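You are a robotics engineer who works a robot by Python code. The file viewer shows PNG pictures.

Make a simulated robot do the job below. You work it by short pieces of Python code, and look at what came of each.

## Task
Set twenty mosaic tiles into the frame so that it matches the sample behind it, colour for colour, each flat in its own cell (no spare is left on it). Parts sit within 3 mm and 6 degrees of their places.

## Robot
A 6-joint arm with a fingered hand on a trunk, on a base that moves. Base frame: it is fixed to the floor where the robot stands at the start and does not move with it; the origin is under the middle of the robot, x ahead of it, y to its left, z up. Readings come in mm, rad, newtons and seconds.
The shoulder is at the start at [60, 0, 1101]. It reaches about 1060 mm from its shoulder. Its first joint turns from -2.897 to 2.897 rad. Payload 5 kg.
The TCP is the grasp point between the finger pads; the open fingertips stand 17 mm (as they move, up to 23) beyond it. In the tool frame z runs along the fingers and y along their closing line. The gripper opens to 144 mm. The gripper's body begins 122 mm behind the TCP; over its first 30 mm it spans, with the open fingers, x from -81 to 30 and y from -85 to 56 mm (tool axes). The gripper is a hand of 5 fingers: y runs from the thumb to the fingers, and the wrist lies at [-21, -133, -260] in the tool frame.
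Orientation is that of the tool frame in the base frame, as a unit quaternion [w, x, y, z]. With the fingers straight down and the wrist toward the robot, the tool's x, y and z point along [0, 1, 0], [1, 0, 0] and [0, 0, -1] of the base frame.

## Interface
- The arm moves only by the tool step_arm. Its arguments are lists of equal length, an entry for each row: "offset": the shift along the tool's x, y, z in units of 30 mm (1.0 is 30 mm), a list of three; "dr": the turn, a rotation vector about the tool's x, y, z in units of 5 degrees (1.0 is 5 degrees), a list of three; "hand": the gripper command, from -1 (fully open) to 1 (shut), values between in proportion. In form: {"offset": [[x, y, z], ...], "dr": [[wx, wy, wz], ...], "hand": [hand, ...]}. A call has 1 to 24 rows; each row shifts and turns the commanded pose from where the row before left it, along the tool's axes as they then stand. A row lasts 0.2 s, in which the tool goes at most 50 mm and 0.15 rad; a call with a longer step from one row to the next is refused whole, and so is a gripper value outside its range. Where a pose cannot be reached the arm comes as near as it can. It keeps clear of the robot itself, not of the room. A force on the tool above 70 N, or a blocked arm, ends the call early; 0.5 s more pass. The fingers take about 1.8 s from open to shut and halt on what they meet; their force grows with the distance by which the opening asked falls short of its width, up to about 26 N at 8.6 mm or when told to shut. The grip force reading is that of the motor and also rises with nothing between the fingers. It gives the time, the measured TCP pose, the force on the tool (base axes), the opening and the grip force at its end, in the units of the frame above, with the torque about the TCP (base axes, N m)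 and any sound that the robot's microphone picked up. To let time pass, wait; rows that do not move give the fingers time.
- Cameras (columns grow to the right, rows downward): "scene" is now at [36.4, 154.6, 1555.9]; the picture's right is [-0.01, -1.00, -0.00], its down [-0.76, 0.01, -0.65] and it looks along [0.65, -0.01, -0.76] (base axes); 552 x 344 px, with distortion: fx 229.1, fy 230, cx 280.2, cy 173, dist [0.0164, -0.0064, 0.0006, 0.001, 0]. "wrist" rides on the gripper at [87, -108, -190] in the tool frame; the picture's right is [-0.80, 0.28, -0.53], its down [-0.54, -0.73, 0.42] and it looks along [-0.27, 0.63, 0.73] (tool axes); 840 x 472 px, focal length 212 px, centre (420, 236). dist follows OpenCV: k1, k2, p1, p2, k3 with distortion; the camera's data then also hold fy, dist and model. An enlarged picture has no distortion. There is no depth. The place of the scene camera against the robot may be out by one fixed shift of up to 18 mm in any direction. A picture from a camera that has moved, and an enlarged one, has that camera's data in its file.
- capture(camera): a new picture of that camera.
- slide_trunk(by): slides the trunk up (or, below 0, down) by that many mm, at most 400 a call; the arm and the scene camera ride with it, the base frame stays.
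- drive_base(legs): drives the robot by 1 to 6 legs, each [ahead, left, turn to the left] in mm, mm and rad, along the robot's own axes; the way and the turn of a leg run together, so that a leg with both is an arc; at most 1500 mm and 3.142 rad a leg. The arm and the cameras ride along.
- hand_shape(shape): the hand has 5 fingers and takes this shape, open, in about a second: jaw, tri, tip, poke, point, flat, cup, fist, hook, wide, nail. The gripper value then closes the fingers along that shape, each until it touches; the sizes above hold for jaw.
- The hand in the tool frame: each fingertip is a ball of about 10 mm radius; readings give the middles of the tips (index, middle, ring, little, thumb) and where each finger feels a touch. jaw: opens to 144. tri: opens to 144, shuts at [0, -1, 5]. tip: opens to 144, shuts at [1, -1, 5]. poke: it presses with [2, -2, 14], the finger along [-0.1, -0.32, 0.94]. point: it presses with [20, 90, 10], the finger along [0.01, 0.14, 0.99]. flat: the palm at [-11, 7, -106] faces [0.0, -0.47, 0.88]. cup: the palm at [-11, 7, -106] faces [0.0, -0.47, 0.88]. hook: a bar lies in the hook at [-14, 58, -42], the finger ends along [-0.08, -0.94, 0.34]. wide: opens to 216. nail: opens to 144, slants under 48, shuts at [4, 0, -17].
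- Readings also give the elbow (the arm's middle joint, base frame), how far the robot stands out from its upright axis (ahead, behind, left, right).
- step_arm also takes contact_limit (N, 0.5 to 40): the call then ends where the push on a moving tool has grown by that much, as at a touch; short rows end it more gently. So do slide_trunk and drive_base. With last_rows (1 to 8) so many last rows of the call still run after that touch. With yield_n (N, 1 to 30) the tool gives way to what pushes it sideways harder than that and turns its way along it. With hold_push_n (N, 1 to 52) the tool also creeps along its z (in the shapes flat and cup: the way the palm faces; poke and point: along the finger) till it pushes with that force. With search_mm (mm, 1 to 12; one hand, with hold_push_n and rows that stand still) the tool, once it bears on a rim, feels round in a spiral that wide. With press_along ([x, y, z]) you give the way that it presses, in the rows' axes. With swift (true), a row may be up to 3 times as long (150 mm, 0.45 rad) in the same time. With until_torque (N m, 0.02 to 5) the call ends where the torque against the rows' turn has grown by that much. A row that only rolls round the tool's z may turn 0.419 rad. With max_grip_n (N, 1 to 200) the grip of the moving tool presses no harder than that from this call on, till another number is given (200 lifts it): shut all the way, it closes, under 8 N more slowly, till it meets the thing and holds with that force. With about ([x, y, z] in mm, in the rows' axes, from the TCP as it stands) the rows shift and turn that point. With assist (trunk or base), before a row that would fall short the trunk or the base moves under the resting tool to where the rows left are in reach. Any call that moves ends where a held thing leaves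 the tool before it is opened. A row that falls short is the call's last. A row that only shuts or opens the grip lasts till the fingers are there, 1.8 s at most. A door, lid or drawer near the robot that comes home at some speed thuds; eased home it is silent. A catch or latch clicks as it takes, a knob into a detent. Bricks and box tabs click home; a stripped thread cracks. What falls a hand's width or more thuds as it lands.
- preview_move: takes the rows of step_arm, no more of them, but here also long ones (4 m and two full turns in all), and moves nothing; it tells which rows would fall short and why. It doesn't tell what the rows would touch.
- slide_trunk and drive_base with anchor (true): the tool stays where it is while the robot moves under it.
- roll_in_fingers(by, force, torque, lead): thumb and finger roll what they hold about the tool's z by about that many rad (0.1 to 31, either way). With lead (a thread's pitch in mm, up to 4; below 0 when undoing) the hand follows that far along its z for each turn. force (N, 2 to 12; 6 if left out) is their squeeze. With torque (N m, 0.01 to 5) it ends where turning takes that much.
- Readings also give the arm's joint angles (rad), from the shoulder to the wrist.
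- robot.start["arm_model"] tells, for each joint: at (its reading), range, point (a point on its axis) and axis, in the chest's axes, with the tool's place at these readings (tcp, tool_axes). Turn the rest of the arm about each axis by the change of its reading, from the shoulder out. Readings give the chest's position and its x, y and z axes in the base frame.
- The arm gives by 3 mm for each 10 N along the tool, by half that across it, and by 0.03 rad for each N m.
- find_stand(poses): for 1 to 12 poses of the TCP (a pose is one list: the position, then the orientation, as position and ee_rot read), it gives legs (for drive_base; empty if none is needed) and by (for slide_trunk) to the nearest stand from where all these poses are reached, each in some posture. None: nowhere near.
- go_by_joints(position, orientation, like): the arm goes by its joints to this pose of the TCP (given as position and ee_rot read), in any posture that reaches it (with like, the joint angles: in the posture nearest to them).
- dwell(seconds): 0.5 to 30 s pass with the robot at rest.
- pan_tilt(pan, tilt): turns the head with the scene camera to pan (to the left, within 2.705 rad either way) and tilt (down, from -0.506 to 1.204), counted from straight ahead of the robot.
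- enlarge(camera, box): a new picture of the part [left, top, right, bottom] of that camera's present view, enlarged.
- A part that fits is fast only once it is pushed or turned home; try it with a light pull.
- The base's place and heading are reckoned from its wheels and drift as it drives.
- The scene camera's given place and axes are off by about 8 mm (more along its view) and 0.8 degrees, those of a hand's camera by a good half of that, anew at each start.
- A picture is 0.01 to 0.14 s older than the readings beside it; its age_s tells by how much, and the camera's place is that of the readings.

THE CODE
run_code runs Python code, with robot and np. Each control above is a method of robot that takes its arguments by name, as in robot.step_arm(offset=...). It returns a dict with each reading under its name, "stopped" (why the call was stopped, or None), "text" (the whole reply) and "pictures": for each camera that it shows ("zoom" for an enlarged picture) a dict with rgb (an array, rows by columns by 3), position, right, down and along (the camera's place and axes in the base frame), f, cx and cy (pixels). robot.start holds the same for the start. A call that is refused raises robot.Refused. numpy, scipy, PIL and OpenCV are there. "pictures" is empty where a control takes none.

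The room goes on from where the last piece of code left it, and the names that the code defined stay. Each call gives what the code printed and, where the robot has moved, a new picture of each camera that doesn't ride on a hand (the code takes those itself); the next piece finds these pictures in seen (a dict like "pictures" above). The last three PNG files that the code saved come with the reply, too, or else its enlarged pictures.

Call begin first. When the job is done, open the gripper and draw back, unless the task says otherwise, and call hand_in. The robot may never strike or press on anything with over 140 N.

Request:
begin()

```text
The code runs in /workdir/runs/start0.
clock: 0.0
position: [446.3, -262.0, 1123.5]
ee_rot: [0.0, 0.707, 0.708, -0.001]
force: [-0.2, 0.4, 0.7]
torque: [-0.01, 0.02, -0.03]
finger_gap: 143.6
finger_force: 0.0
shape: jaw
fingertips: [[9.1, 80.5, 5.5], [-15.8, 82.3, 6.6], [-39.6, 82.8, -0.1], [-61.0, 79.8, -26.1], [0.5, -83.5, 3.6]]
joint angles: [0.845, -0.187, 0.0, 2.026, 0.3, 1.089, -1.41]
elbow: [40.9, 20.4, 1454.5]
trunk travel left (down, up): [-510.0, 80.0]
robot x, y, heading: [1.3, 2.9, -0.001]
stands out: [553.0, 319.0, 319.0, 351.0]
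chest position: [1.1, -1.2, 1100.2]
chest axes: [[1.0, 0.0, -0.0003], [0.0, 1.0, 0.0002], [0.0003, -0.0002, 1.0]]
head pan, tilt: [-0.009, 0.864]
at 0 s; pictures: scene
```

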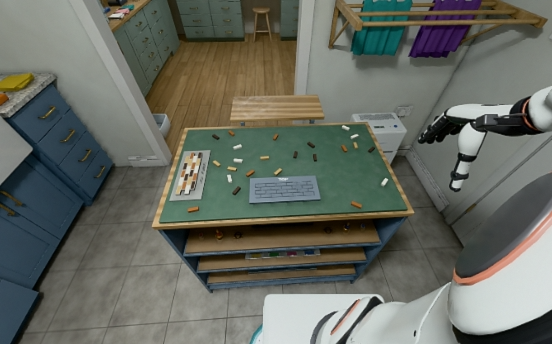

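```python
import json, time
from PIL import Image
print({k:v for k,v in robot.start.items() if k not in ('pictures','text')})
p=robot.start['pictures']['scene']
print({k:v for k,v in p.items() if k!='rgb'})
r=robot.enlarge(camera='scene',box=[150,110,420,230])
z=r['pictures']['zoom']; print(z['rgb'].shape,{k:v for k,v in z.items() if k!='rgb'})
Image.fromarray(z['rgb']).save('a.png')
r=robot.enlarge(camera='scene',box=[160,140,250,210])
z=r['pictures']['zoom']; Image.fromarray(z['rgb']).save('b.png')
r=robot.capture(camera='wrist')
z=r['pictures']['wrist']; Image.fromarray(z['rgb']).save('c.png');print(z['rgb'].shape,{k:v for k,v in z.items() if k!='rgb'})
```

```text
{'stopped': None, 'clock': 0.0, 'position': [446.3, -262.0, 1123.5], 'ee_rot': [0.0, 0.707, 0.708, -0.001], 'force': [-0.2, 0.4, 0.7], 'torque': [-0.01, 0.02, -0.03], 'finger_gap': 143.6, 'finger_force': 0.0, 'shape': 'jaw', 'fingertips': [[9.1, 80.5, 5.5], [-15.8, 82.3, 6.6], [-39.6, 82.8, -0.1], [-61.0, 79.8, -26.1], [0.5, -83.5, 3.6]], 'joint angles': [0.845, -0.187, 0.0, 2.026, 0.3, 1.089, -1.41], 'elbow': [40.9, 20.4, 1454.5], 'trunk travel left (down, up)': [-510.0, 80.0], 'robot x, y, heading': [1.3, 2.9, -0.001], 'stands out': [553.0, 319.0, 319.0, 351.0], 'chest position': [1.1, -1.2, 1100.2], 'chest axes': [[1.0, 0.0, -0.0003], [0.0, 1.0, 0.0002], [0.0003, -0.0002, 1.0]], 'head pan, tilt': [-0.009, 0.864], 'arm_model': {'at': [0.84456, -0.18623, 0.0, 2.02563, 0.30107, 1.08961, -1.41092], 'range': [[-2.86234, 2.86234], [-1.46608, 2.05949], [0.0, 0.0], [0.03491, 2.56563], [-2.86234, 2.86234], [-2.86234, 2.86234], [-3.00197, 3.00197]], 'point': [[59.7, 0.2, -171.4], [59.7, 0.2, 0.3], [46.6, 14.9, 104.5], [41.6, 20.5, 355.1], [132.6, -81.9, 358.1], [311.2, -283.1, 284.1], [353.3, -283.1, 228.2]], 'axis':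 [[0.0003, -0.0002, -1.0], [0.7477, 0.664, 0.0001], [0.0, 0.0, 0.0], [0.7477, 0.664, 0.0001], [0.6403, -0.721, -0.265], [0.9838, 0.1376, 0.1151], [0.6019, -0.0003, -0.7986]], 'slides': [False, False, False, False, False, False, False], 'tcp': [444.6, -261.9, 24.0], 'tool_axes': [[0.0003, 1.0, -0.0002], [1.0, -0.0003, 0.0001], [0.0001, -0.0002, -1.0]]}}
{'position': array([  36.4,  154.6, 1555.9]), 'right': array([-9.6e-03, -1.0e+00, -2.0e-04]), 'down': array([-0.7606,  0.0074, -0.6491]), 'along': array([ 0.6491, -0.0061, -0.7607]), 'f': 229.1, 'cx': 280.2, 'cy': 173.0, 'fy': 230.0, 'dist': array([ 0.0164, -0.0064,  0.0006,  0.001 ,  0.    ]), 'model': 'radial', 'age_s': 0.023}
(347, 552, 3) {'position': array([  36.4,  154.6, 1555.9]), 'right': array([-9.6e-03, -1.0e+00, -2.0e-04]), 'down': array([-0.7606,  0.0074, -0.6491]), 'along': array([ 0.6491, -0.0061, -0.7607]), 'f': 470.6, 'cx': 266.7, 'cy': 179.4, 'age_s': 0.023}
(472, 840, 3) {'position': array([ 336.6, -177.1, 1315.2]), 'right': array([ 0.2836, -0.796 ,  0.5347]), 'down': array([-0.7263, -0.5424, -0.4223]), 'along': array([ 0.6262, -0.2687, -0.732 ]), 'f': 212.4, 'cx': 420.0, 'cy': 236.0, 'age_s': 0.035}
at 0 s; pictures: a.png, b.png, c.png
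```

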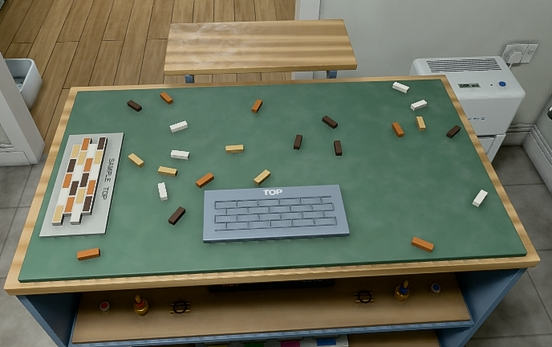

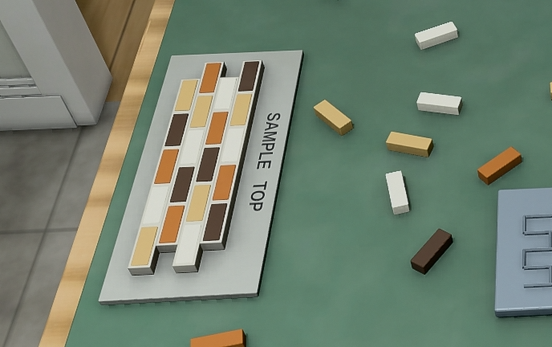

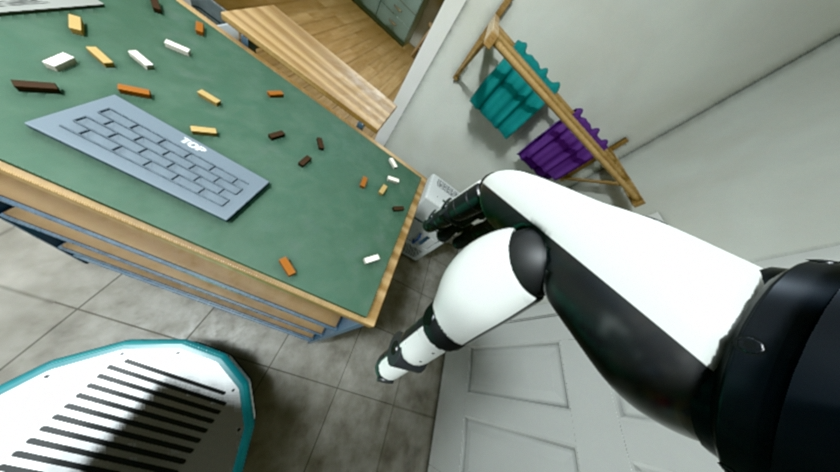

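```python
import cv2
def sv(rgb,name,s=1):
    im=Image.fromarray(rgb)
    if s!=1: im=im.resize((int(im.width*s),int(im.height*s)),Image.LANCZOS)
    im.save(name)
Z={}
r=robot.enlarge(camera='scene',box=[240,162,330,218]); Z['frame']=r['pictures']['zoom']; sv(Z['frame']['rgb'],'a.png',2)
r=robot.enlarge(camera='scene',box=[150,147,240,203]); Z['sample']=r['pictures']['zoom']; sv(Z['sample']['rgb'],'b.png',2)
r=robot.enlarge(camera='wrist',box=[0,60,300,230]); Z['w']=r['pictures']['zoom']; sv(Z['w']['rgb'],'c.png',1.5)
for k,z in Z.items(): print(k,{k:v for k,v in z.items() if k!='rgb'},z['rgb'].shape)
```

```text
frame {'position': array([  36.4,  154.6, 1555.9]), 'right': array([-9.6e-03, -1.0e+00, -2.0e-04]), 'down': array([-0.7606,  0.0074, -0.6491]), 'along': array([ 0.6491, -0.0061, -0.7607]), 'f': 1406.4, 'cx': 246.5, 'cy': 69.5, 'age_s': 0.023} (347, 552, 3)
sample {'position': array([  36.4,  154.6, 1555.9]), 'right': array([-9.6e-03, -1.0e+00, -2.0e-04]), 'down': array([-0.7606,  0.0074, -0.6491]), 'along': array([ 0.6491, -0.0061, -0.7607]), 'f': 1410.2, 'cx': 799.2, 'cy': 161.1, 'age_s': 0.023} (347, 552, 3)
w {'position': array([ 336.6, -177.1, 1315.2]), 'right': array([ 0.2836, -0.796 ,  0.5347]), 'down': array([-0.7263, -0.5424, -0.4223]), 'along': array([ 0.6262, -0.2687, -0.732 ]), 'f': 589.6, 'cx': 1166.1, 'cy': 488.7, 'age_s': 0.035} (472, 840, 3)
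at 0 s; pictures: a.png, b.png, c.png
```

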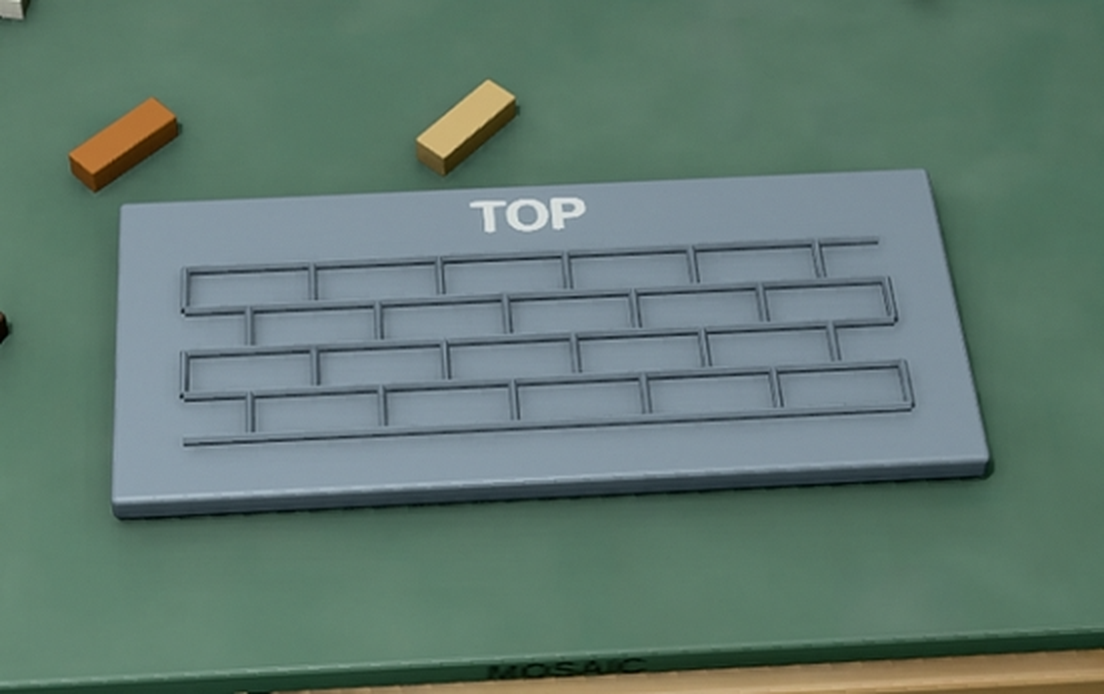

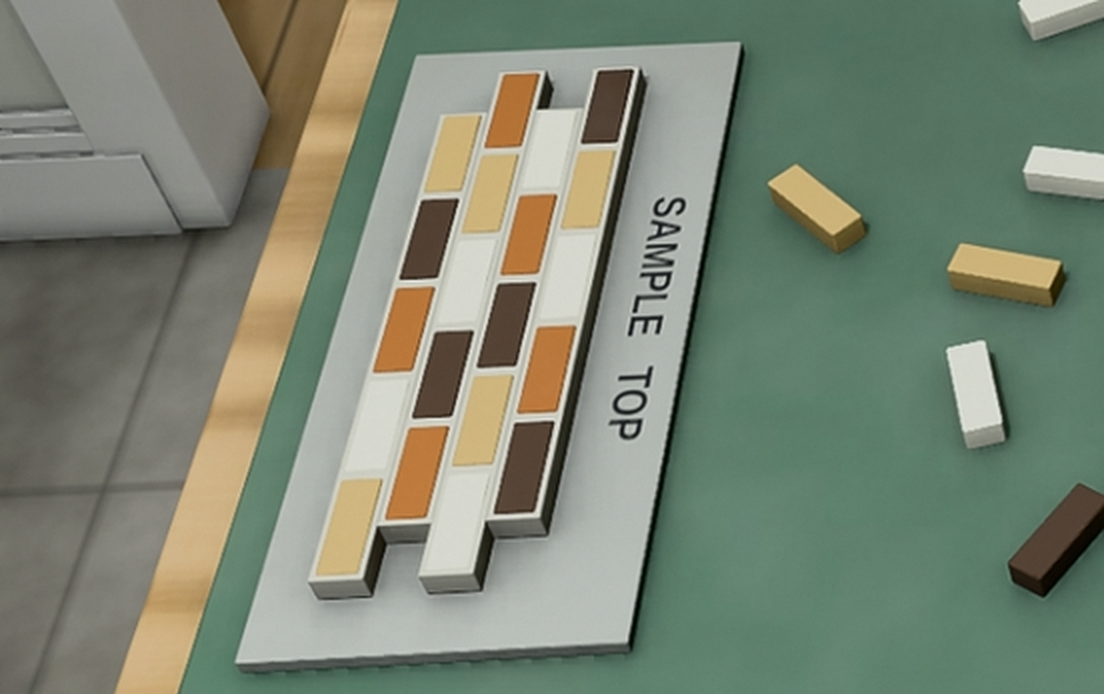

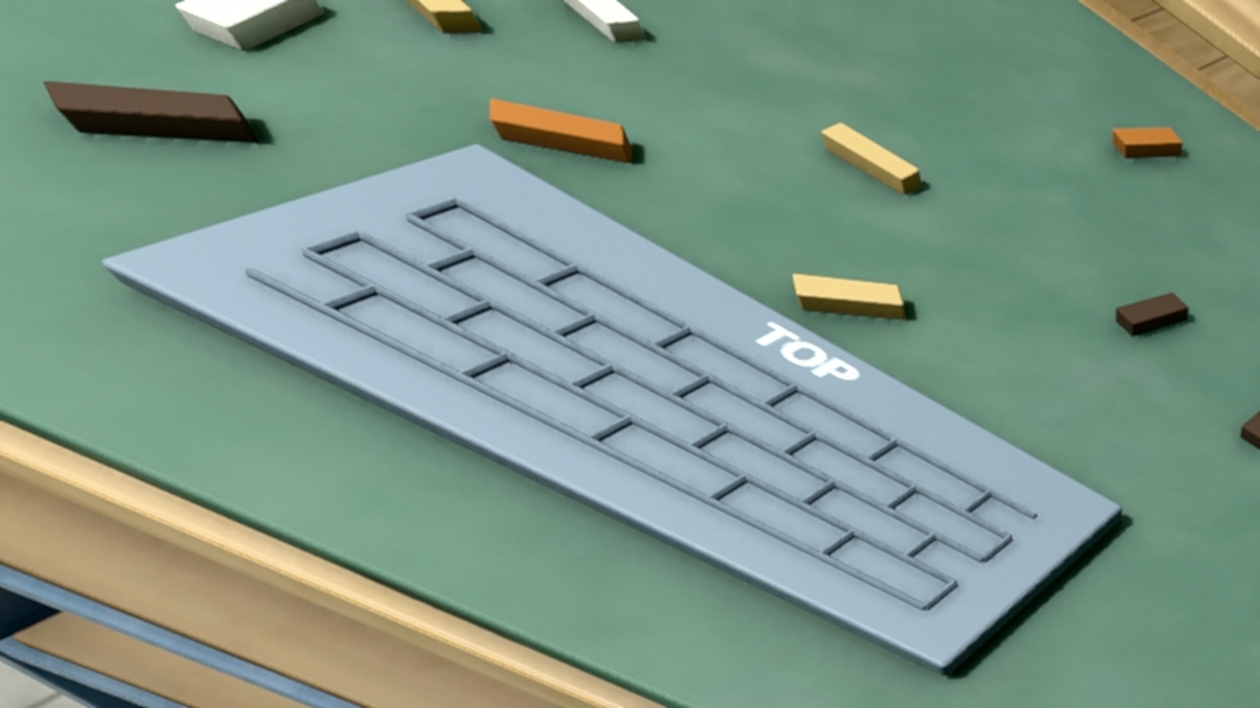

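```python
from scipy.spatial.transform import Rotation as Rot
def ray(p,u,v):
    x=(u-p['cx'])/p['f']; y=(v-p['cy'])/p.get('fy',p['f'])
    if 'dist' in p:
        pt=cv2.undistortPoints(np.array([[[x,y]]],float),np.eye(3),np.array(p['dist'],float))[0,0]; x,y=pt
    d=np.array(p['along'])+x*np.array(p['right'])+y*np.array(p['down'])
    return np.array(p['position'],float),d/np.linalg.norm(d)
def onz(p,u,v,z):
    o,d=ray(p,u,v); return o+d*(z-o[2])/d[2]
def tri(rays):
    A=np.zeros((3,3));b=np.zeros(3)
    for o,d in rays:
        M=np.eye(3)-np.outer(d,d);A+=M;b+=M@o
    x=np.linalg.solve(A,b)
    return x,[np.linalg.norm(np.cross(x-o,d)) for o,d in rays]
def proj(p,X):
    X=np.atleast_2d(X)-np.array(p['position'])
    z=X@p['along']; x=X@p['right']/z; y=X@p['down']/z
    if 'dist' in p:
        k1,k2,p1,p2,k3=p['dist']; r2=x*x+y*y; k=1+k1*r2+k2*r2*r2+k3*r2**3
        x,y=x*k+2*p1*x*y+p2*(r2+2*x*x), y*k+p1*(r2+2*y*y)+2*p2*x*y
    return np.stack([p['cx']+p['f']*x,p['cy']+p.get('fy',p['f'])*y],1)
S=[(121,206),(926,170),(989,459),(112,499)]
W=[(478,145),(1122,509),(946,667),(103,262)]
P=[]
for s,w in zip(S,W):
    x,e=tri([ray(Z['frame'],s[0]/2,s[1]/2),ray(Z['w'],w[0]/1.5,w[1]/1.5)]);print(x.round(1),np.round(e,1));P.append(x)
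P=np.array(P); zf=P[:,2].mean()
print([np.linalg.norm(P[i]-P[(i+1)%4]) for i in range(4)])
for u,v in [(185,269),(816,241),(904,361),(912,408),(249,437),(185,442)]:
    print(onz(Z['frame'],u/2,v/2,zf+3).round(1))
for u,v in [(416,140),(491,79),(517,96),(442,158)]:
    print('tile',onz(Z['frame'],u/2,v/2,zf+3).round(1))
s=robot.start['pictures']['scene']
for u,v in [(153,225),(413,212),(185,128),(368,122)]:
    print('table',onz(s,u,v,zf-15).round(0))
```

```text
[587.4 264.7 879.3] [0.1 0.1]
[603.5  12.8 874.9] [0.1 0.1]
[493.6   6.5 875.3] [0.2 0.2]
[478.  258.5 880.3] [1. 1.]
[np.float64(252.48103662844778), np.float64(110.0864847844991), np.float64(252.58748932621214), np.float64(109.54439339329097)]
[561.8 243.2 880.5]
[570.7  50.7 880.5]
[525.3  28.5 880.5]
[508.4  27.9 880.5]
[500.  220.9 880.5]
[498.5 239.3 880.5]
tile [612.6 173.5 880.5]
tile [638.1 149.6 880.5]
tile [630.7 141.3 880.5]
tile [605.1 165.3 880.5]
table [406. 574. 862.]
table [ 447. -308.  862.]
table [914. 600. 862.]
table [ 950. -283.  862.]
at 0 s; pictures: none, as the robot has not moved
```

```python
def show(r,keys=('position','ee_rot','force','finger_gap','finger_force','fingertips','stopped')):
    print({k:r.get(k) for k in keys})
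def Rq(q): return Rot.from_quat([q[1],q[2],q[3],q[0]])
def qR(R):
    x,y,z,w=R.as_quat(); return [float(w),float(x),float(y),float(z)]
r=robot.hand_shape(shape='nail'); print(r['text'])
for h in [-0.5,0,0.3,0.5,0.6,0.7,0.8,0.9,1.0]:
    r=robot.step_arm(offset=[[0,0,0]]*3,dr=[[0,0,0]]*3,hand=[h]*3)
    print(h,r['finger_gap'],r['finger_force'],r['fingertips'],r['clock'])
print(r.keys())
r=robot.step_arm(offset=[[0,0,0]]*3,dr=[[0,0,0]]*3,hand=[0.7]*3)
r=robot.capture(camera='wrist'); sv(r['pictures']['wrist']['rgb'],'a.png')
r=robot.enlarge(camera='wrist',box=[330,200,530,330]); sv(r['pictures']['zoom']['rgb'],'b.png')
r=robot.enlarge(camera='scene',box=[400,90,552,200]); sv(r['pictures']['zoom']['rgb'],'c.png',1.5)
```

```text
clock: 0.9
position: [446.1, -262.0, 1123.7]
ee_rot: [0.0, 0.707, 0.707, -0.001]
force: [0.6, 0.0, 0.5]
torque: [0.01, -0.02, 0.03]
finger_gap: 140.3
finger_force: 0.0
shape: nail
fingertips: [[0.3, 76.4, 6.5], [-12.9, -4.6, -61.3], [-36.7, -9.4, -75.3], [-52.6, -13.3, -78.7], [0.5, -83.5, 3.6]]
joint angles: [0.845, -0.188, 0.0, 2.026, 0.302, 1.087, -1.41]
elbow: [41.0, 21.6, 1452.5]
trunk travel left (down, up): [-510.0, 80.0]
robot x, y, heading: [1.3, 2.9, -0.001]
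stands out: [535.0, 319.0, 319.0, 351.0]
chest position: [1.0, -1.2, 1100.2]
chest axes: [[1.0, 0.0, -0.0002], [0.0, 1.0, 0.0002], [0.0002, -0.0002, 1.0]]
head pan, tilt: [-0.009, 0.864]
-0.5 109.7 0.1 [[0.3, 63.8, 5.9], [-13.1, -5.4, -67.2], [-35.1, -9.9, -77.6], [-51.6, -12.2, -87.4], [-0.3, -65.9, 3.9]] 2.4
0 71.8 0.1 [[-0.1, 46.1, 4.6], [-13.1, -5.4, -67.2], [-35.1, -9.5, -78.9], [-51.6, -12.2, -87.4], [0.3, -47.1, 3.7]] 4.0
0.3 50.8 0.0 [[2.5, 35.4, -13.9], [-13.1, -5.4, -67.2], [-35.1, -9.5, -78.9], [-51.6, -12.2, -87.4], [1.5, -35.3, -16.8]] 5.2
0.5 35.2 0.1 [[3.3, 27.9, -15.9], [-13.1, -5.4, -67.2], [-35.1, -9.5, -78.9], [-51.6, -12.2, -87.4], [3.1, -29.1, -17.8]] 6.7
0.6 27.3 0.0 [[4.0, 23.9, -16.1], [-11.6, -5.5, -67.0], [-36.2, -9.9, -79.0], [-51.6, -12.2, -87.4], [2.9, -26.1, -17.4]] 7.8
0.7 20.7 0.0 [[3.7, 20.7, -16.3], [-12.3, -5.6, -67.0], [-35.1, -9.7, -78.4], [-51.6, -12.2, -87.4], [2.9, -21.8, -17.9]] 9.2
0.8 14.0 0.1 [[4.3, 18.1, -16.7], [-12.3, -5.6, -67.0], [-35.2, -9.8, -79.1], [-51.6, -12.2, -87.4], [2.8, -17.5, -18.1]] 10.3
0.9 7.2 0.0 [[4.3, 14.9, -15.6], [-12.3, -5.6, -67.0], [-35.2, -10.5, -78.4], [-51.2, -11.5, -88.1], [2.8, -15.2, -18.4]] 11.6
1.0 0.0 26.1 [[5.2, 6.0, -16.6], [-11.8, -6.4, -75.9], [-34.4, -10.3, -87.3], [-50.4, -10.5, -95.5], [3.1, -7.8, -19.1]] 12.8
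dict_keys(['stopped', 'text', 'clock', 'position', 'ee_rot', 'force', 'mean force', 'torque', 'finger_gap', 'finger_force', 'shape', 'fingertips', 'joint angles', 'elbow', "joints allow a turn about the tool's z of", 'trunk travel left (down, up)', 'robot x, y, heading', 'stands out', 'chest position', 'chest axes', 'head pan, tilt', 'pictures'])
at 14 s; pictures: scene, a.png, b.png, c.png
```

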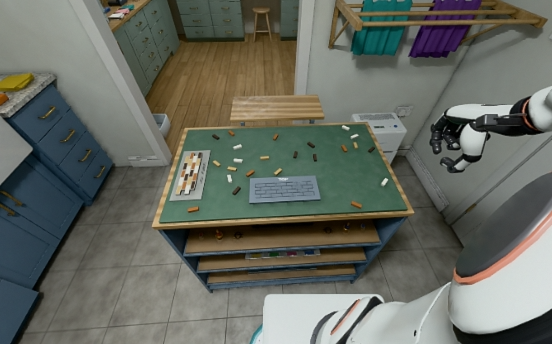

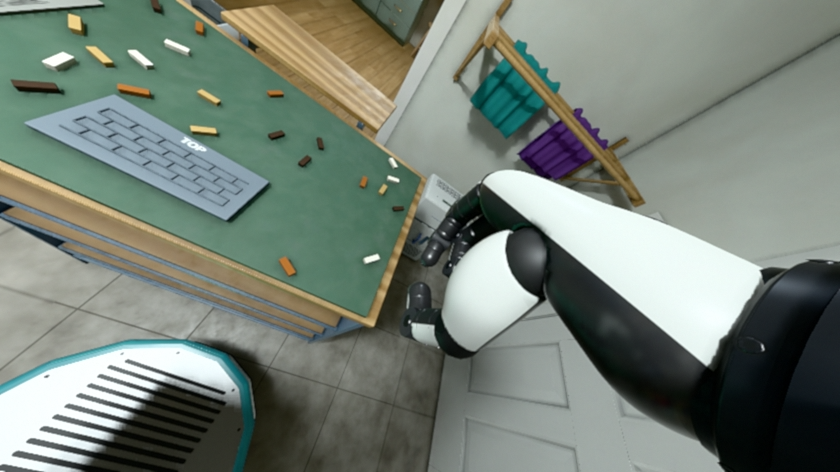

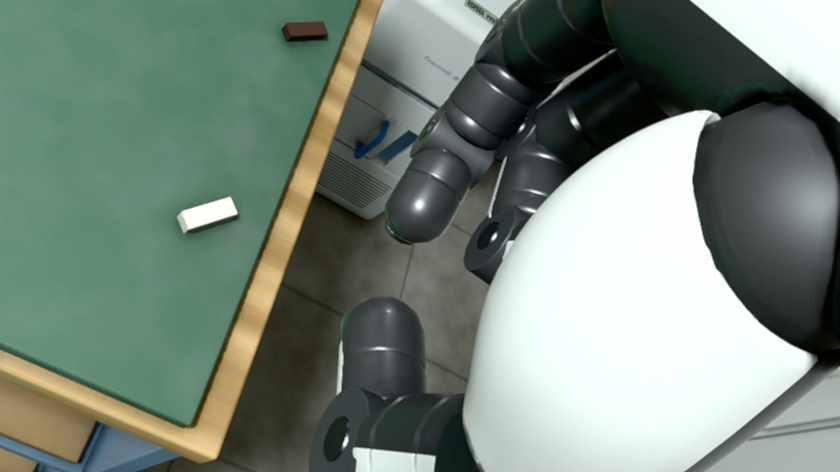

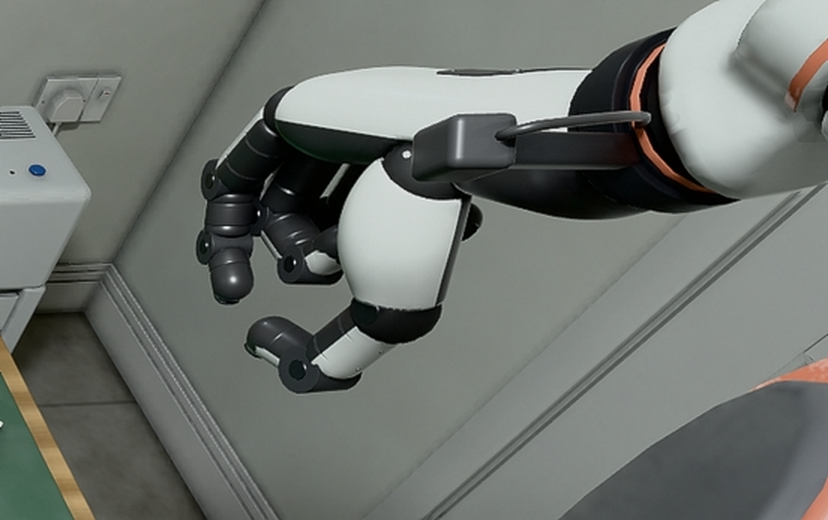

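```python
ST={'r':r,'hand':0.7}
def rd():
    r=robot.step_arm(offset=[[0,0,0]],dr=[[0,0,0]],hand=[ST['hand']]); ST['r']=r; return r
def pose(r=None):
    r=r or ST['r']; return np.array(r['position'],float),Rq(r['ee_rot'])
R0=Rot.from_matrix(np.array([[0,1,0],[1,0,0],[0,0,-1]]).T)
def Ryaw(deg): return Rot.from_euler('z',deg,degrees=True)*R0   # tool y points along base heading deg
def mkrows(p0,Ra,p1,Rb,step=35,rstep=0.12,nmin=1):
    p0=np.array(p0,float);p1=np.array(p1,float)
    rv=(Ra.inv()*Rb).as_rotvec()
    n=int(max(nmin,np.ceil(np.linalg.norm(p1-p0)/step),np.ceil(np.linalg.norm(rv)/rstep)))
    off=[];dr=[];R=Ra
    for i in range(n):
        off.append((R.inv().apply((p1-p0)/n)/30).tolist()); dr.append((np.degrees(rv/n)/5).tolist())
        R=R*Rot.from_rotvec(rv/n)
    return off,dr
def preview(p1,Rb,frm=None):
    p0,Ra=frm or pose()
    off,dr=mkrows(p0,Ra,p1,Rb,step=80,rstep=0.25)
    return robot.preview_move(offset=off,dr=dr,hand=[ST['hand']]*len(off))
r=rd(); print(r['text'])
cam=np.array([36.4,154.6,1555.9])
for tgt in ([450,155,1300],[420,155,1350]):
    tgt=np.array(tgt,float)
    x=(cam-tgt);x/=np.linalg.norm(x); y=np.array([0,1.,0]); y-=x*(x@y); y/=np.linalg.norm(y); z=np.cross(x,y)
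    Rb=Rot.from_matrix(np.array([x,y,z]).T); print(z)
    print(preview(tgt,Rb)['text'])
```

```text
clock: 14.7
position: [446.4, -262.1, 1123.3]
ee_rot: [0.0, 0.707, 0.708, -0.001]
force: [0.1, 0.9, 0.1]
mean force: [-0.05, 0.15, 0.06]
torque: [0.02, 0.02, -0.03]
finger_gap: 20.8
finger_force: 0.1
shape: nail
fingertips: [[4.6, 21.4, -16.3], [-12.0, -6.2, -66.6], [-34.8, -10.3, -79.1], [-50.9, -11.1, -87.4], [3.2, -22.3, -16.7]]
joint angles: [0.845, -0.185, 0.0, 2.025, 0.302, 1.089, -1.41]
elbow: [42.4, 20.8, 1456.4]
joints allow a turn about the tool's z of: [3.491, -1.396]
trunk travel left (down, up): [-510.0, 80.0]
robot x, y, heading: [1.3, 2.9, -0.001]
stands out: [526.0, 319.0, 319.0, 351.0]
chest position: [1.1, -1.2, 1100.2]
chest axes: [[1.0, 0.0, -0.0003], [0.0, 1.0, 0.0002], [0.0003, -0.0002, 1.0]]
head pan, tilt: [-0.009, 0.864]
[-0.52614933  0.         -0.85039219]
every row is in reach
fingertips at the last pose, as now bent (base frame): [[454.0, 176.0, 1317.0], [494.0, 149.0, 1352.0], [520.0, 145.0, 1350.0], [540.0, 143.0, 1349.0], [455.0, 133.0, 1318.0]]
[-0.47293515  0.         -0.88109724]
would fall short: row 7 (row 7: joint 5 at its end (1 is at the shoulder); short by 16.0 mm and 0.052 rad; the last pose is in reach with the trunk moved by 50.0 mm; with assist the robot looks for a place from which the rows are in reach)
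fingertips at the last pose, as now bent (base frame): [[423.0, 176.0, 1367.0], [461.0, 149.0, 1405.0], [487.0, 145.0, 1405.0], [506.0, 143.0, 1404.0], [424.0, 133.0, 1368.0]]
at 15 s; pictures: scene
```

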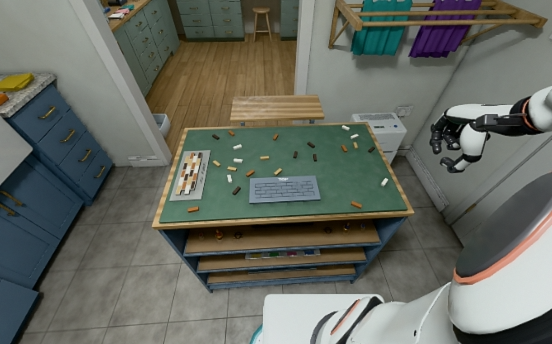

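```python
import pickle
MOS0=[]
for (l,t) in [(150,112),(235,112),(320,112),(150,165),(235,165),(320,165)]:
    MOS0.append(robot.enlarge(camera='scene',box=[l,t,l+92,t+58])['pictures']['zoom'])
def goto(p1,Rb=None,hand=None,step=35,rstep=0.12,settle=1,nmin=1,**kw):
    p0,Ra=pose()
    if Rb is None: Rb=Ra
    off,dr=mkrows(p0,Ra,p1,Rb,step,rstep,nmin)
    off+= [[0,0,0]]*settle; dr+=[[0,0,0]]*settle
    if hand is not None: ST['hand']=hand
    for i in range(0,len(off),24):
        r=robot.step_arm(offset=off[i:i+24],dr=dr[i:i+24],hand=[ST['hand']]*len(off[i:i+24]),**kw); ST['r']=r
        if r['stopped']: print('STOP',r['stopped']); break
    return r
def err(p1,Rb):
    p,R=pose(); return (p-np.array(p1)).round(2),np.degrees((R*Rb.inv()).as_rotvec()).round(2)
tgt=np.array([450,155,1300.])
x=(cam-tgt);x/=np.linalg.norm(x); y=np.array([0,1.,0]); y-=x*(x@y); y/=np.linalg.norm(y); z=np.cross(x,y)
Rb=Rot.from_matrix(np.array([x,y,z]).T)
r=goto(tgt,Rb); print(err(tgt,Rb)); print(r['text'])
def zoomat(camera,X,half=None,scale=6):
    p=robot.capture(camera=camera)['pictures'][camera]
    u,v=proj(p,X)[0]; H,W=p['rgb'].shape[:2]
    w=W/scale;h=H/scale
    l=min(max(u-w/2,0),W-w);t=min(max(v-h/2,0),H-h)
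    return robot.enlarge(camera=camera,box=[float(l),float(t),float(l+w),float(t+h)])['pictures']['zoom']
p,R=pose()
z=zoomat('scene',p+R.apply([0,0,-25])); sv(z['rgb'],'a.png',2)
```

```text
(array([ 0.9, -1.5,  1.4]), array([ 0.01, -0.06,  0.07]))
clock: 18.9
position: [450.9, 153.5, 1301.4]
ee_rot: [-0.273, -0.001, 0.962, 0.0]
force: [0.2, -0.1, 0.6]
torque: [-0.01, -0.01, 0.0]
finger_gap: 20.8
finger_force: 0.0
shape: nail
fingertips: [[4.6, 21.4, -16.3], [-12.0, -6.2, -66.6], [-34.8, -10.3, -79.1], [-50.9, -11.1, -87.4], [3.2, -22.3, -16.7]]
joint angles: [-0.037, 0.297, 0.0, 1.164, -0.517, 2.857, -2.393]
elbow: [198.6, 5.7, 1428.7]
joints allow a turn about the tool's z of: [2.269, 0.0]
trunk travel left (down, up): [-510.0, 80.0]
robot x, y, heading: [1.3, 2.9, -0.001]
stands out: [671.0, 319.0, 319.0, 319.0]
chest position: [1.7, 0.1, 1099.8]
chest axes: [[1.0, 0.0, -0.001], [0.0, 1.0, -0.0006], [0.001, 0.0006, 1.0]]
head pan, tilt: [-0.01, 0.864]
at 19 s; pictures: scene, a.png
```

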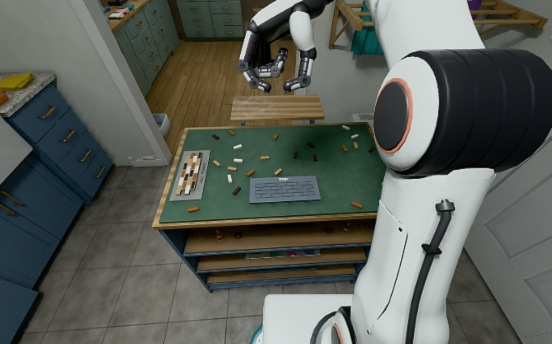

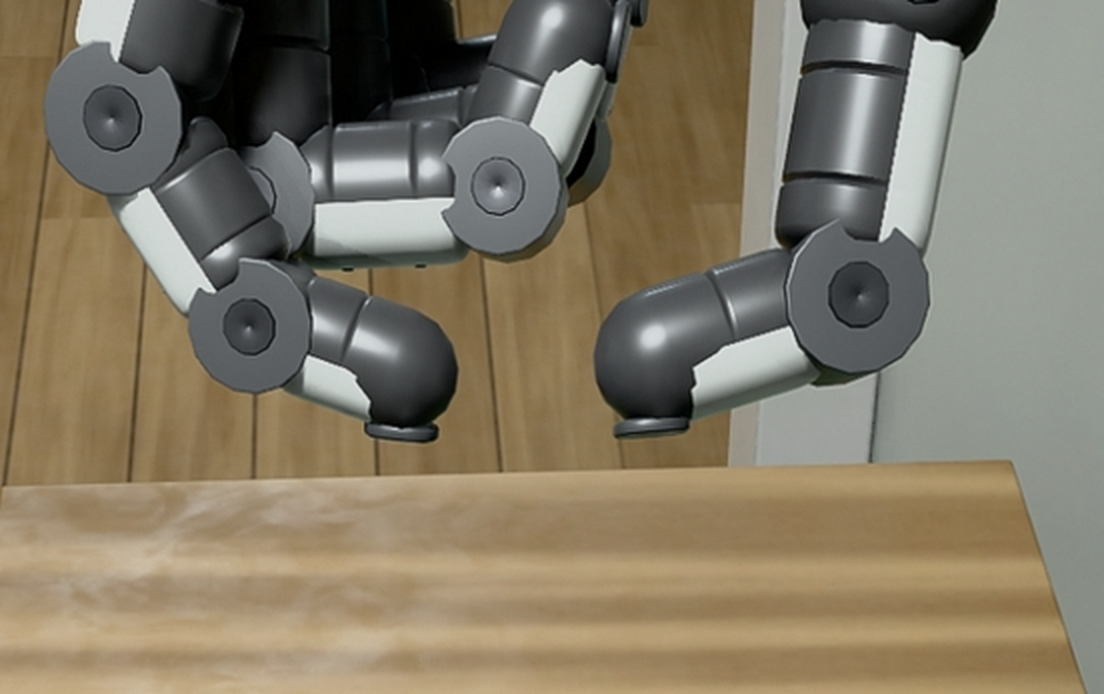

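```python
def sethand(h,n=3,**kw):
    ST['hand']=h
    r=robot.step_arm(offset=[[0,0,0]]*n,dr=[[0,0,0]]*n,hand=[h]*n,**kw); ST['r']=r; return r
ims=[];SIDE=[]
for h in [0.6,0.8,0.87,0.93]:
    r=sethand(h); p,R=pose()
    z=zoomat('scene',p+R.apply([0,0,-15])); SIDE.append((z,r))
    print(h,r['finger_gap'],r['fingertips'][0],r['fingertips'][4],r['position'])
    im=z['rgb'].copy()
    for k in (0,4):
        u,v=proj(z,p+R.apply(r['fingertips'][k]))[0]; cv2.circle(im,(int(u),int(v)),2,(255,0,0),-1)
    ims.append(im[90:270,110:440])
sv(np.vstack([np.hstack(ims[:2]),np.hstack(ims[2:])]),'a.png',2.2)
z=zoomat('wrist',p+R.apply([4,0,-12])); sv(z['rgb'],'b.png',1)
```

```text
0.6 27.2 [2.8, 24.8, -14.8] [3.0, -26.4, -17.5] [449.6, 154.0, 1301.5]
0.8 13.6 [4.0, 17.3, -14.7] [3.3, -18.8, -18.0] [449.6, 154.0, 1301.5]
0.87 9.3 [4.4, 14.8, -16.7] [2.8, -16.2, -18.3] [449.6, 154.0, 1301.5]
0.93 6.2 [5.2, 13.2, -16.6] [3.5, -13.1, -18.1] [449.6, 154.0, 1301.5]
at 23 s; pictures: scene, a.png, b.png
```

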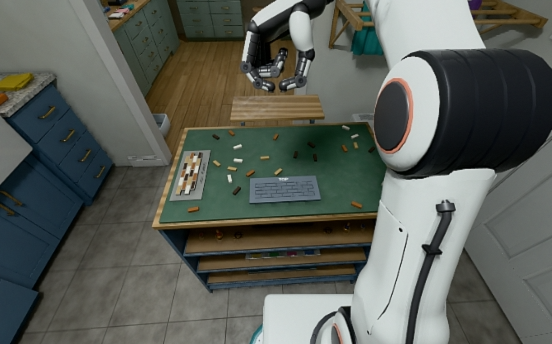

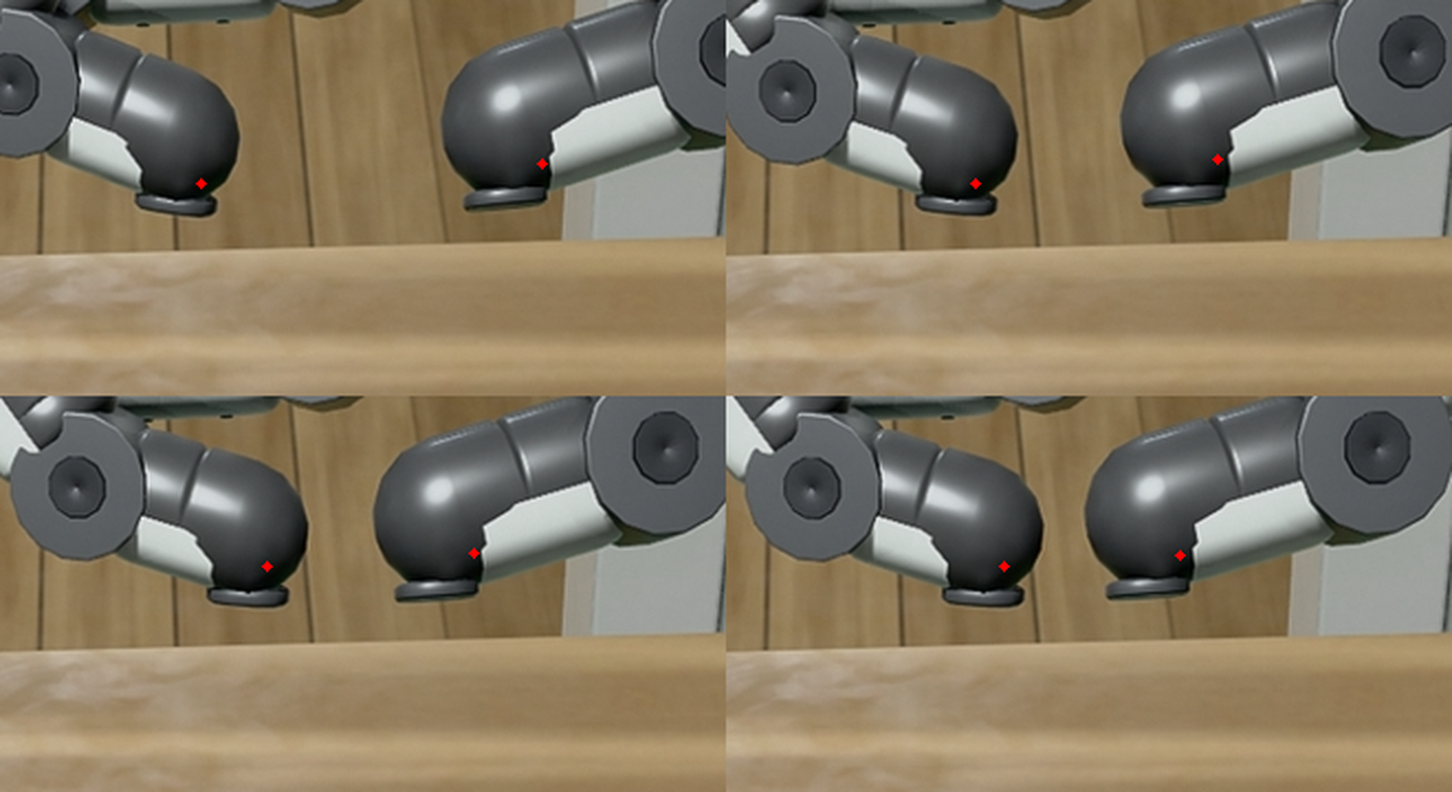

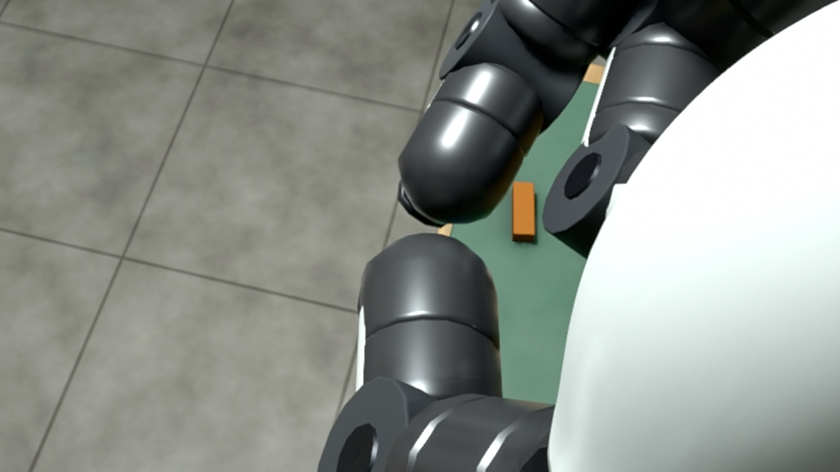

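```python
sethand(0.6)
r=goto([480,100,1150],Ryaw(0)); print(r['joint angles'])
tg=np.array([560,60,990.]); print(preview(tg,Ryaw(0))['text'])
r=goto(tg,Ryaw(0)); print(err(tg,Ryaw(0)),r['joint angles'],r['elbow'],r["joints allow a turn about the tool's z of"] if "joints allow a turn about the tool's z of" in r else '')
w=robot.capture(camera='wrist')['pictures']['wrist']; sv(w['rgb'],'a.png')
z=zoomat('wrist',[540,135,878],scale=2.8); sv(z['rgb'],'b.png',1.5)
z=zoomat('wrist',[540,150,878],scale=6); sv(z['rgb'],'c.png',1.5)
print(w['position'],w['right'],w['down'],w['along'],w['f'],r['position'],r['ee_rot'])
```

```text
[-0.272, -0.436, 0.0, 2.168, -0.475, 0.929, 0.134]
every row is in reach
fingertips at the last pose, as now bent (base frame): [[583.0, 63.0, 1006.0], [553.0, 48.0, 1057.0], [548.0, 25.0, 1069.0], [546.0, 8.0, 1078.0], [532.0, 63.0, 1008.0]]
(array([-1.4,  0.6,  1.5]), array([0.  , 0.16, 0.08])) [-0.103, -0.082, 0.0, 2.267, -0.291, 0.372, 0.176] [69.7, 0.6, 1456.0] [0.0, 0.0]
[ 451.3  145.9 1182.5] [ 0.2873 -0.7961  0.5327] [-0.726  -0.5437 -0.421 ] [ 0.6248 -0.2658 -0.7342] 212.4 [558.6, 60.6, 991.5] [-0.001, 0.707, 0.708, -0.001]
at 30 s; pictures: scene, a.png, b.png, c.png
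```

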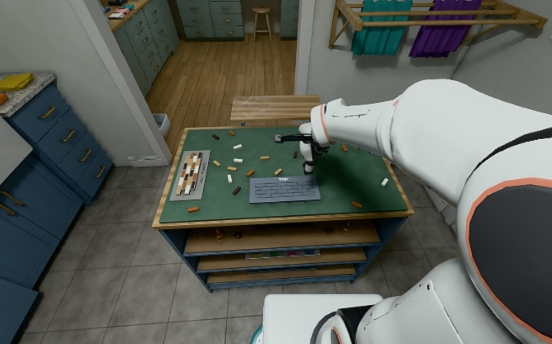

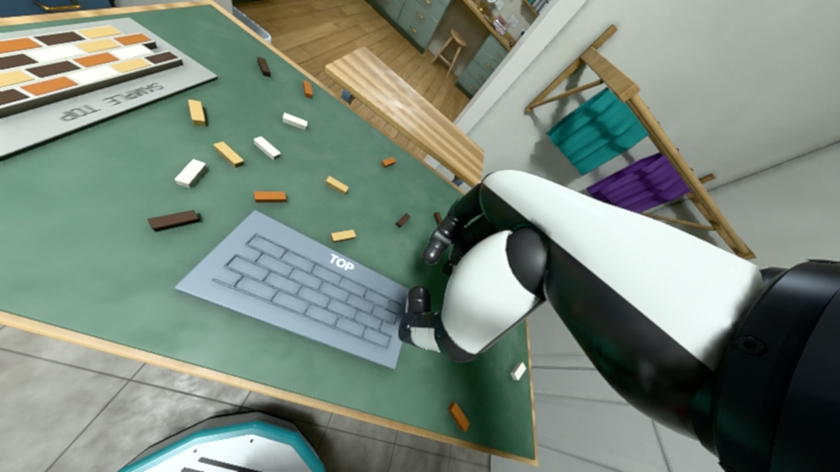

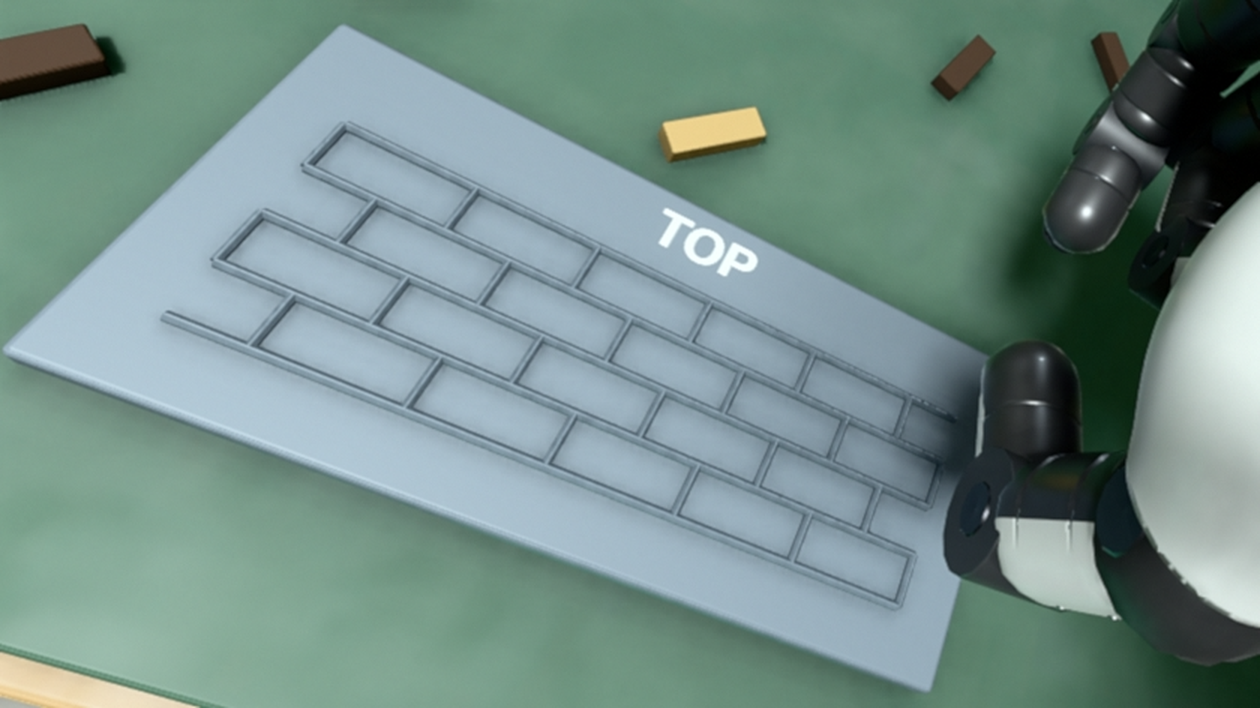

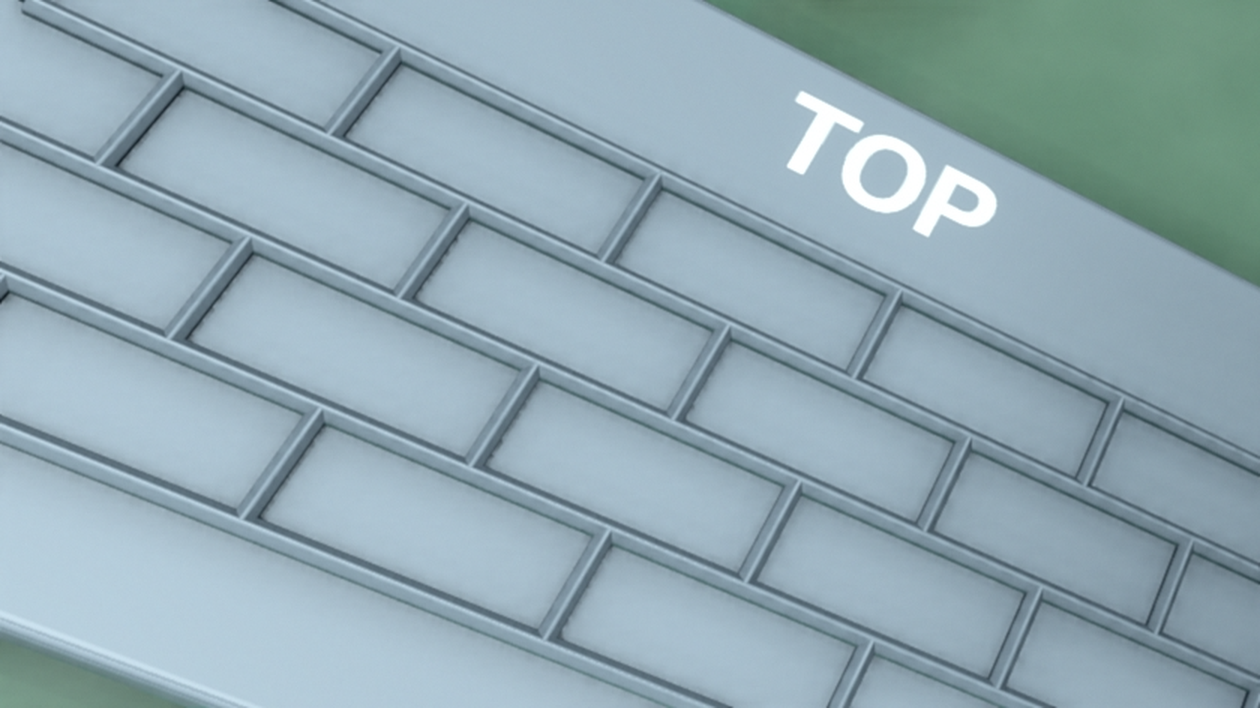

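```python
AM=robot.start['arm_model']
JI=[0,1,3,4,5,6]
AX=np.array(AM['axis'])[JI]; AX/=np.linalg.norm(AX,axis=1)[:,None]; PT=np.array(AM['point'])[JI]; Q0=np.array(AM['at'])[JI]; RG=np.array(AM['range'])[JI]
T0p=np.array(AM['tcp']); T0R=Rot.from_matrix(np.array(AM['tool_axes']).T).as_matrix()
def rodr(a,t):
    K=np.array([[0,-a[2],a[1]],[a[2],0,-a[0]],[-a[1],a[0],0]]); return np.eye(3)+np.sin(t)*K+(1-np.cos(t))*K@K
def fk(q,jac=False):
    R=np.eye(3);t=np.zeros(3);ax=[];pt=[]
    for i in range(6):
        ax.append(R@AX[i]);pt.append(R@PT[i]+t)
        Ri=rodr(AX[i],q[i]-Q0[i]); t=t+R@(PT[i]-Ri@PT[i]); R=R@Ri
    p=R@T0p+t; RR=R@T0R
    if jac:
        ax=np.array(ax);pt=np.array(pt)
        J=np.vstack([np.cross(ax,p-pt).T,ax.T]); return p,RR,J,pt
    return p,RR
def ik(p,R,q,chest):
    q=np.array(q,float); p=np.array(p)-chest; Rm=R.as_matrix()
    for it in range(60):
        pp,RR,J,pt=fk(q,True)
        e=np.r_[(p-pp)/300,Rot.from_matrix(Rm@RR.T).as_rotvec()]; J=J.copy();J[:3]/=300
        if np.linalg.norm(e)<1e-4: break
        dq=J.T@np.linalg.solve(J@J.T+1e-4*np.eye(6),e); m=np.abs(dq).max()
        q=np.clip(q+dq*min(1,0.3/m),RG[:,0],RG[:,1])
    return q,np.linalg.norm(e)<1e-3,np.linalg.svd(J)[1][-1]
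def qnow(): return np.array(ST['r']['joint angles'])[JI]
print(fk(qnow())[0]+ST['r']['chest position'],ST['r']['position'])
# rough tile map
pix={'D':[(134,105),(329,122),(298,142),(338,147),(453,131),(177,215)],'O':[(166,97),(257,105),(398,129),(205,180),(88,254),(423,243)],
 'W':[(178,126),(180,154),(162,191),(400,87),(419,104),(480,198)],'T':[(136,159),(168,171),(234,148),(262,176),(420,122)]}
z0=dict(robot.start['pictures']['scene']); z0.pop('dist');z0.pop('fy'); z0.update(f=470.6,cx=266.7,cy=179.4)
for k,v in pix.items(): print(k,[onz(z0,*u,876)[:2].round(0).tolist() for u in v])
qs=np.array([-0.272,-0.436,2.168,-0.475,0.929,0.134])
for dz in [0,-150,-250,-350]:
    ch=np.array([1,-1,1100+dz]); print('trunk',dz)
    for P_ in [(540,230),(540,40),(460,450),(460,-130),(560,-230),(850,420),(850,200),(880,-180),(760,-250),(700,100)]:
        q,ok,s=ik([*P_,900],Ryaw(0),qs,ch); res={}
        for sg in (1,-1):
            qq=q.copy()
            for a in range(0,181,15):
                qq,ok,s=ik([*P_,900],Ryaw(sg*a),qq,ch)
                res[sg*a]='%d'%min(9,s*30) if ok else '.'
        print(P_,''.join(res[a] if a else '['+res[a]+']' for a in range(-180,181,15)))
```

```text
[560.06694854  59.12012289 991.77461285] [558.6, 60.6, 991.5]
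D [[834.0, 438.0], [775.0, 16.0], [716.0, 84.0], [701.0, 4.0], [745.0, -240.0], [535.0, 310.0]]
O [[861.0, 372.0], [831.0, 168.0], [752.0, -127.0], [616.0, 266.0], [455.0, 450.0], [472.0, -116.0]]
W [[766.0, 334.0], [685.0, 321.0], [590.0, 344.0], [891.0, -158.0], [831.0, -188.0], [568.0, -242.0]]
T [[672.0, 406.0], [640.0, 339.0], [700.0, 214.0], [625.0, 158.0], [773.0, -177.0]]
trunk 0
(540, 230) 877789999996[4]114699999...
(540, 40) 999999999853[0]25799999....
(460, 450) .43335678999[8]63235899997.
(460, -130) .....99974..[3]699999......
(560, -230) 789999986312[5]799999......
(850, 420) ............[.]22..........
(850, 200) .........567[6]7764........
(880, -180) ........5667[6]52..........
(760, -250) ....25787655[6]7863........
(700, 100) ...256899974[3]35799976....
trunk -150
(540, 230) 433467899999[7]667999999...
(540, 40) 667899999996[5]68999999....
(460, 450) ......357999[9]97679999975.
(460, -130) 899999999755[6]999999......
(560, -230) 457899999766[8]999998......
(850, 420) ............[.]............
(850, 200) .........156[6]664.........
(880, -180) ........0455[4]2...........
(760, -250) .....3678889[8]874.........
(700, 100) ....14689998[7]78999863....
trunk -250
(540, 230) .....4689999[9]889999997...
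(540, 40) ...468999998[8]8999999.....
(460, 450) ........5789[9]9999999975..
(460, -130) 357999999977[8]999999......
(560, -230) ..4689999989[9]99998.......
(850, 420) ............[.]............
(850, 200) ...........3[4]42..........
(880, -180) ............[.]............
(760, -250) ......357788[7]64..........
(700, 100) ......468999[9]9999762.....
trunk -350
(540, 230) .......57999[9]99999986....
(540, 40) .....5799999[9]9999997.....
(460, 450) .........468[9]999999863...
(460, -130) ...479999999[9]99999.......
(560, -230) ...268999999[9]99874.......
(850, 420) ............[.]............
(850, 200) ............[.]............
(880, -180) ............[.]............
(760, -250) ........3555[4]............
(700, 100) .......36788[9]98864.......
at 30 s; pictures: none, as the robot has not moved
```

```python
r=goto([560,60,1170],Ryaw(0))
r=robot.slide_trunk(by=-170); ST['r']=r; print(r['position'],r['chest position'],r['stopped'],r['joint angles'])
def snap(camera,X=None,scale=6,box=None):
    if box is None:
        z=zoomat(camera,X,scale=scale)
    else:
        z=robot.enlarge(camera=camera,box=[float(b) for b in box])['pictures']['zoom']
    z=dict(z); z['tcp']=np.array(ST['r']['position']); z['q']=np.array(ST['r']['ee_rot']); z['joints']=ST['r']['joint angles']; z['chest']=ST['r']['chest position']; z['cam']=camera
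    return z
FC=np.array([535,135,878.])
CAL=[]
for (x,y,zz,a) in [(570,60,930,0),(540,30,910,3),(600,110,930,-30)]:
    r=goto([x,y,zz],Ryaw(a),settle=3); print(err([x,y,zz],Ryaw(a)),r['joint angles'],r['chest position'])
    p,R=pose()
    z=snap('wrist',p+R.apply([75,-30,zz-878]),scale=4); CAL.append(z)
    print(R.inv().apply(z['position']-p).round(2),[R.inv().apply(z[k]).round(4) for k in('right','along')])
for i,n in enumerate('abc'): sv(CAL[i]['rgb'],n+'.png',1.3)
```

```text
[558.6, 57.5, 999.4] [0.6, 0.1, 934.1] None [-0.099, -0.234, 0.0, 1.967, -0.325, 0.894, -0.093]
(array([ 0.2, -0.2, -2. ]), array([0., 0., 0.])) [-0.101, -0.171, 0.0, 2.082, -0.288, 0.684, -0.002] [0.7, 0.1, 934.0]
[  85.9 -107.9 -190.1] [array([-0.7945,  0.2844, -0.5366]), array([-0.27  ,  0.626 ,  0.7315])]
(array([-0.7,  1.3, -0.4]), array([ 0.01, -0.32, -0.25])) [-0.005, -0.248, 0.0, 2.197, -0.108, 0.628, -0.241] [0.6, -0.0, 934.0]
[  85.05 -106.65 -192.72] [array([-0.7953,  0.286 , -0.5346]), array([-0.2664,  0.6271,  0.732 ])]
(array([0.5, 1.1, 1. ]), array([-0.16,  0.04, -0.1 ])) [-0.368, 0.009, 0.0, 1.892, -0.927, 1.063, 0.922] [0.9, 0.3, 934.0]
[  86.32 -108.68 -190.42] [array([-0.7946,  0.2862, -0.5354]), array([-0.2669,  0.6275,  0.7315])]
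at 39 s; pictures: scene, a.png, b.png, c.png
```

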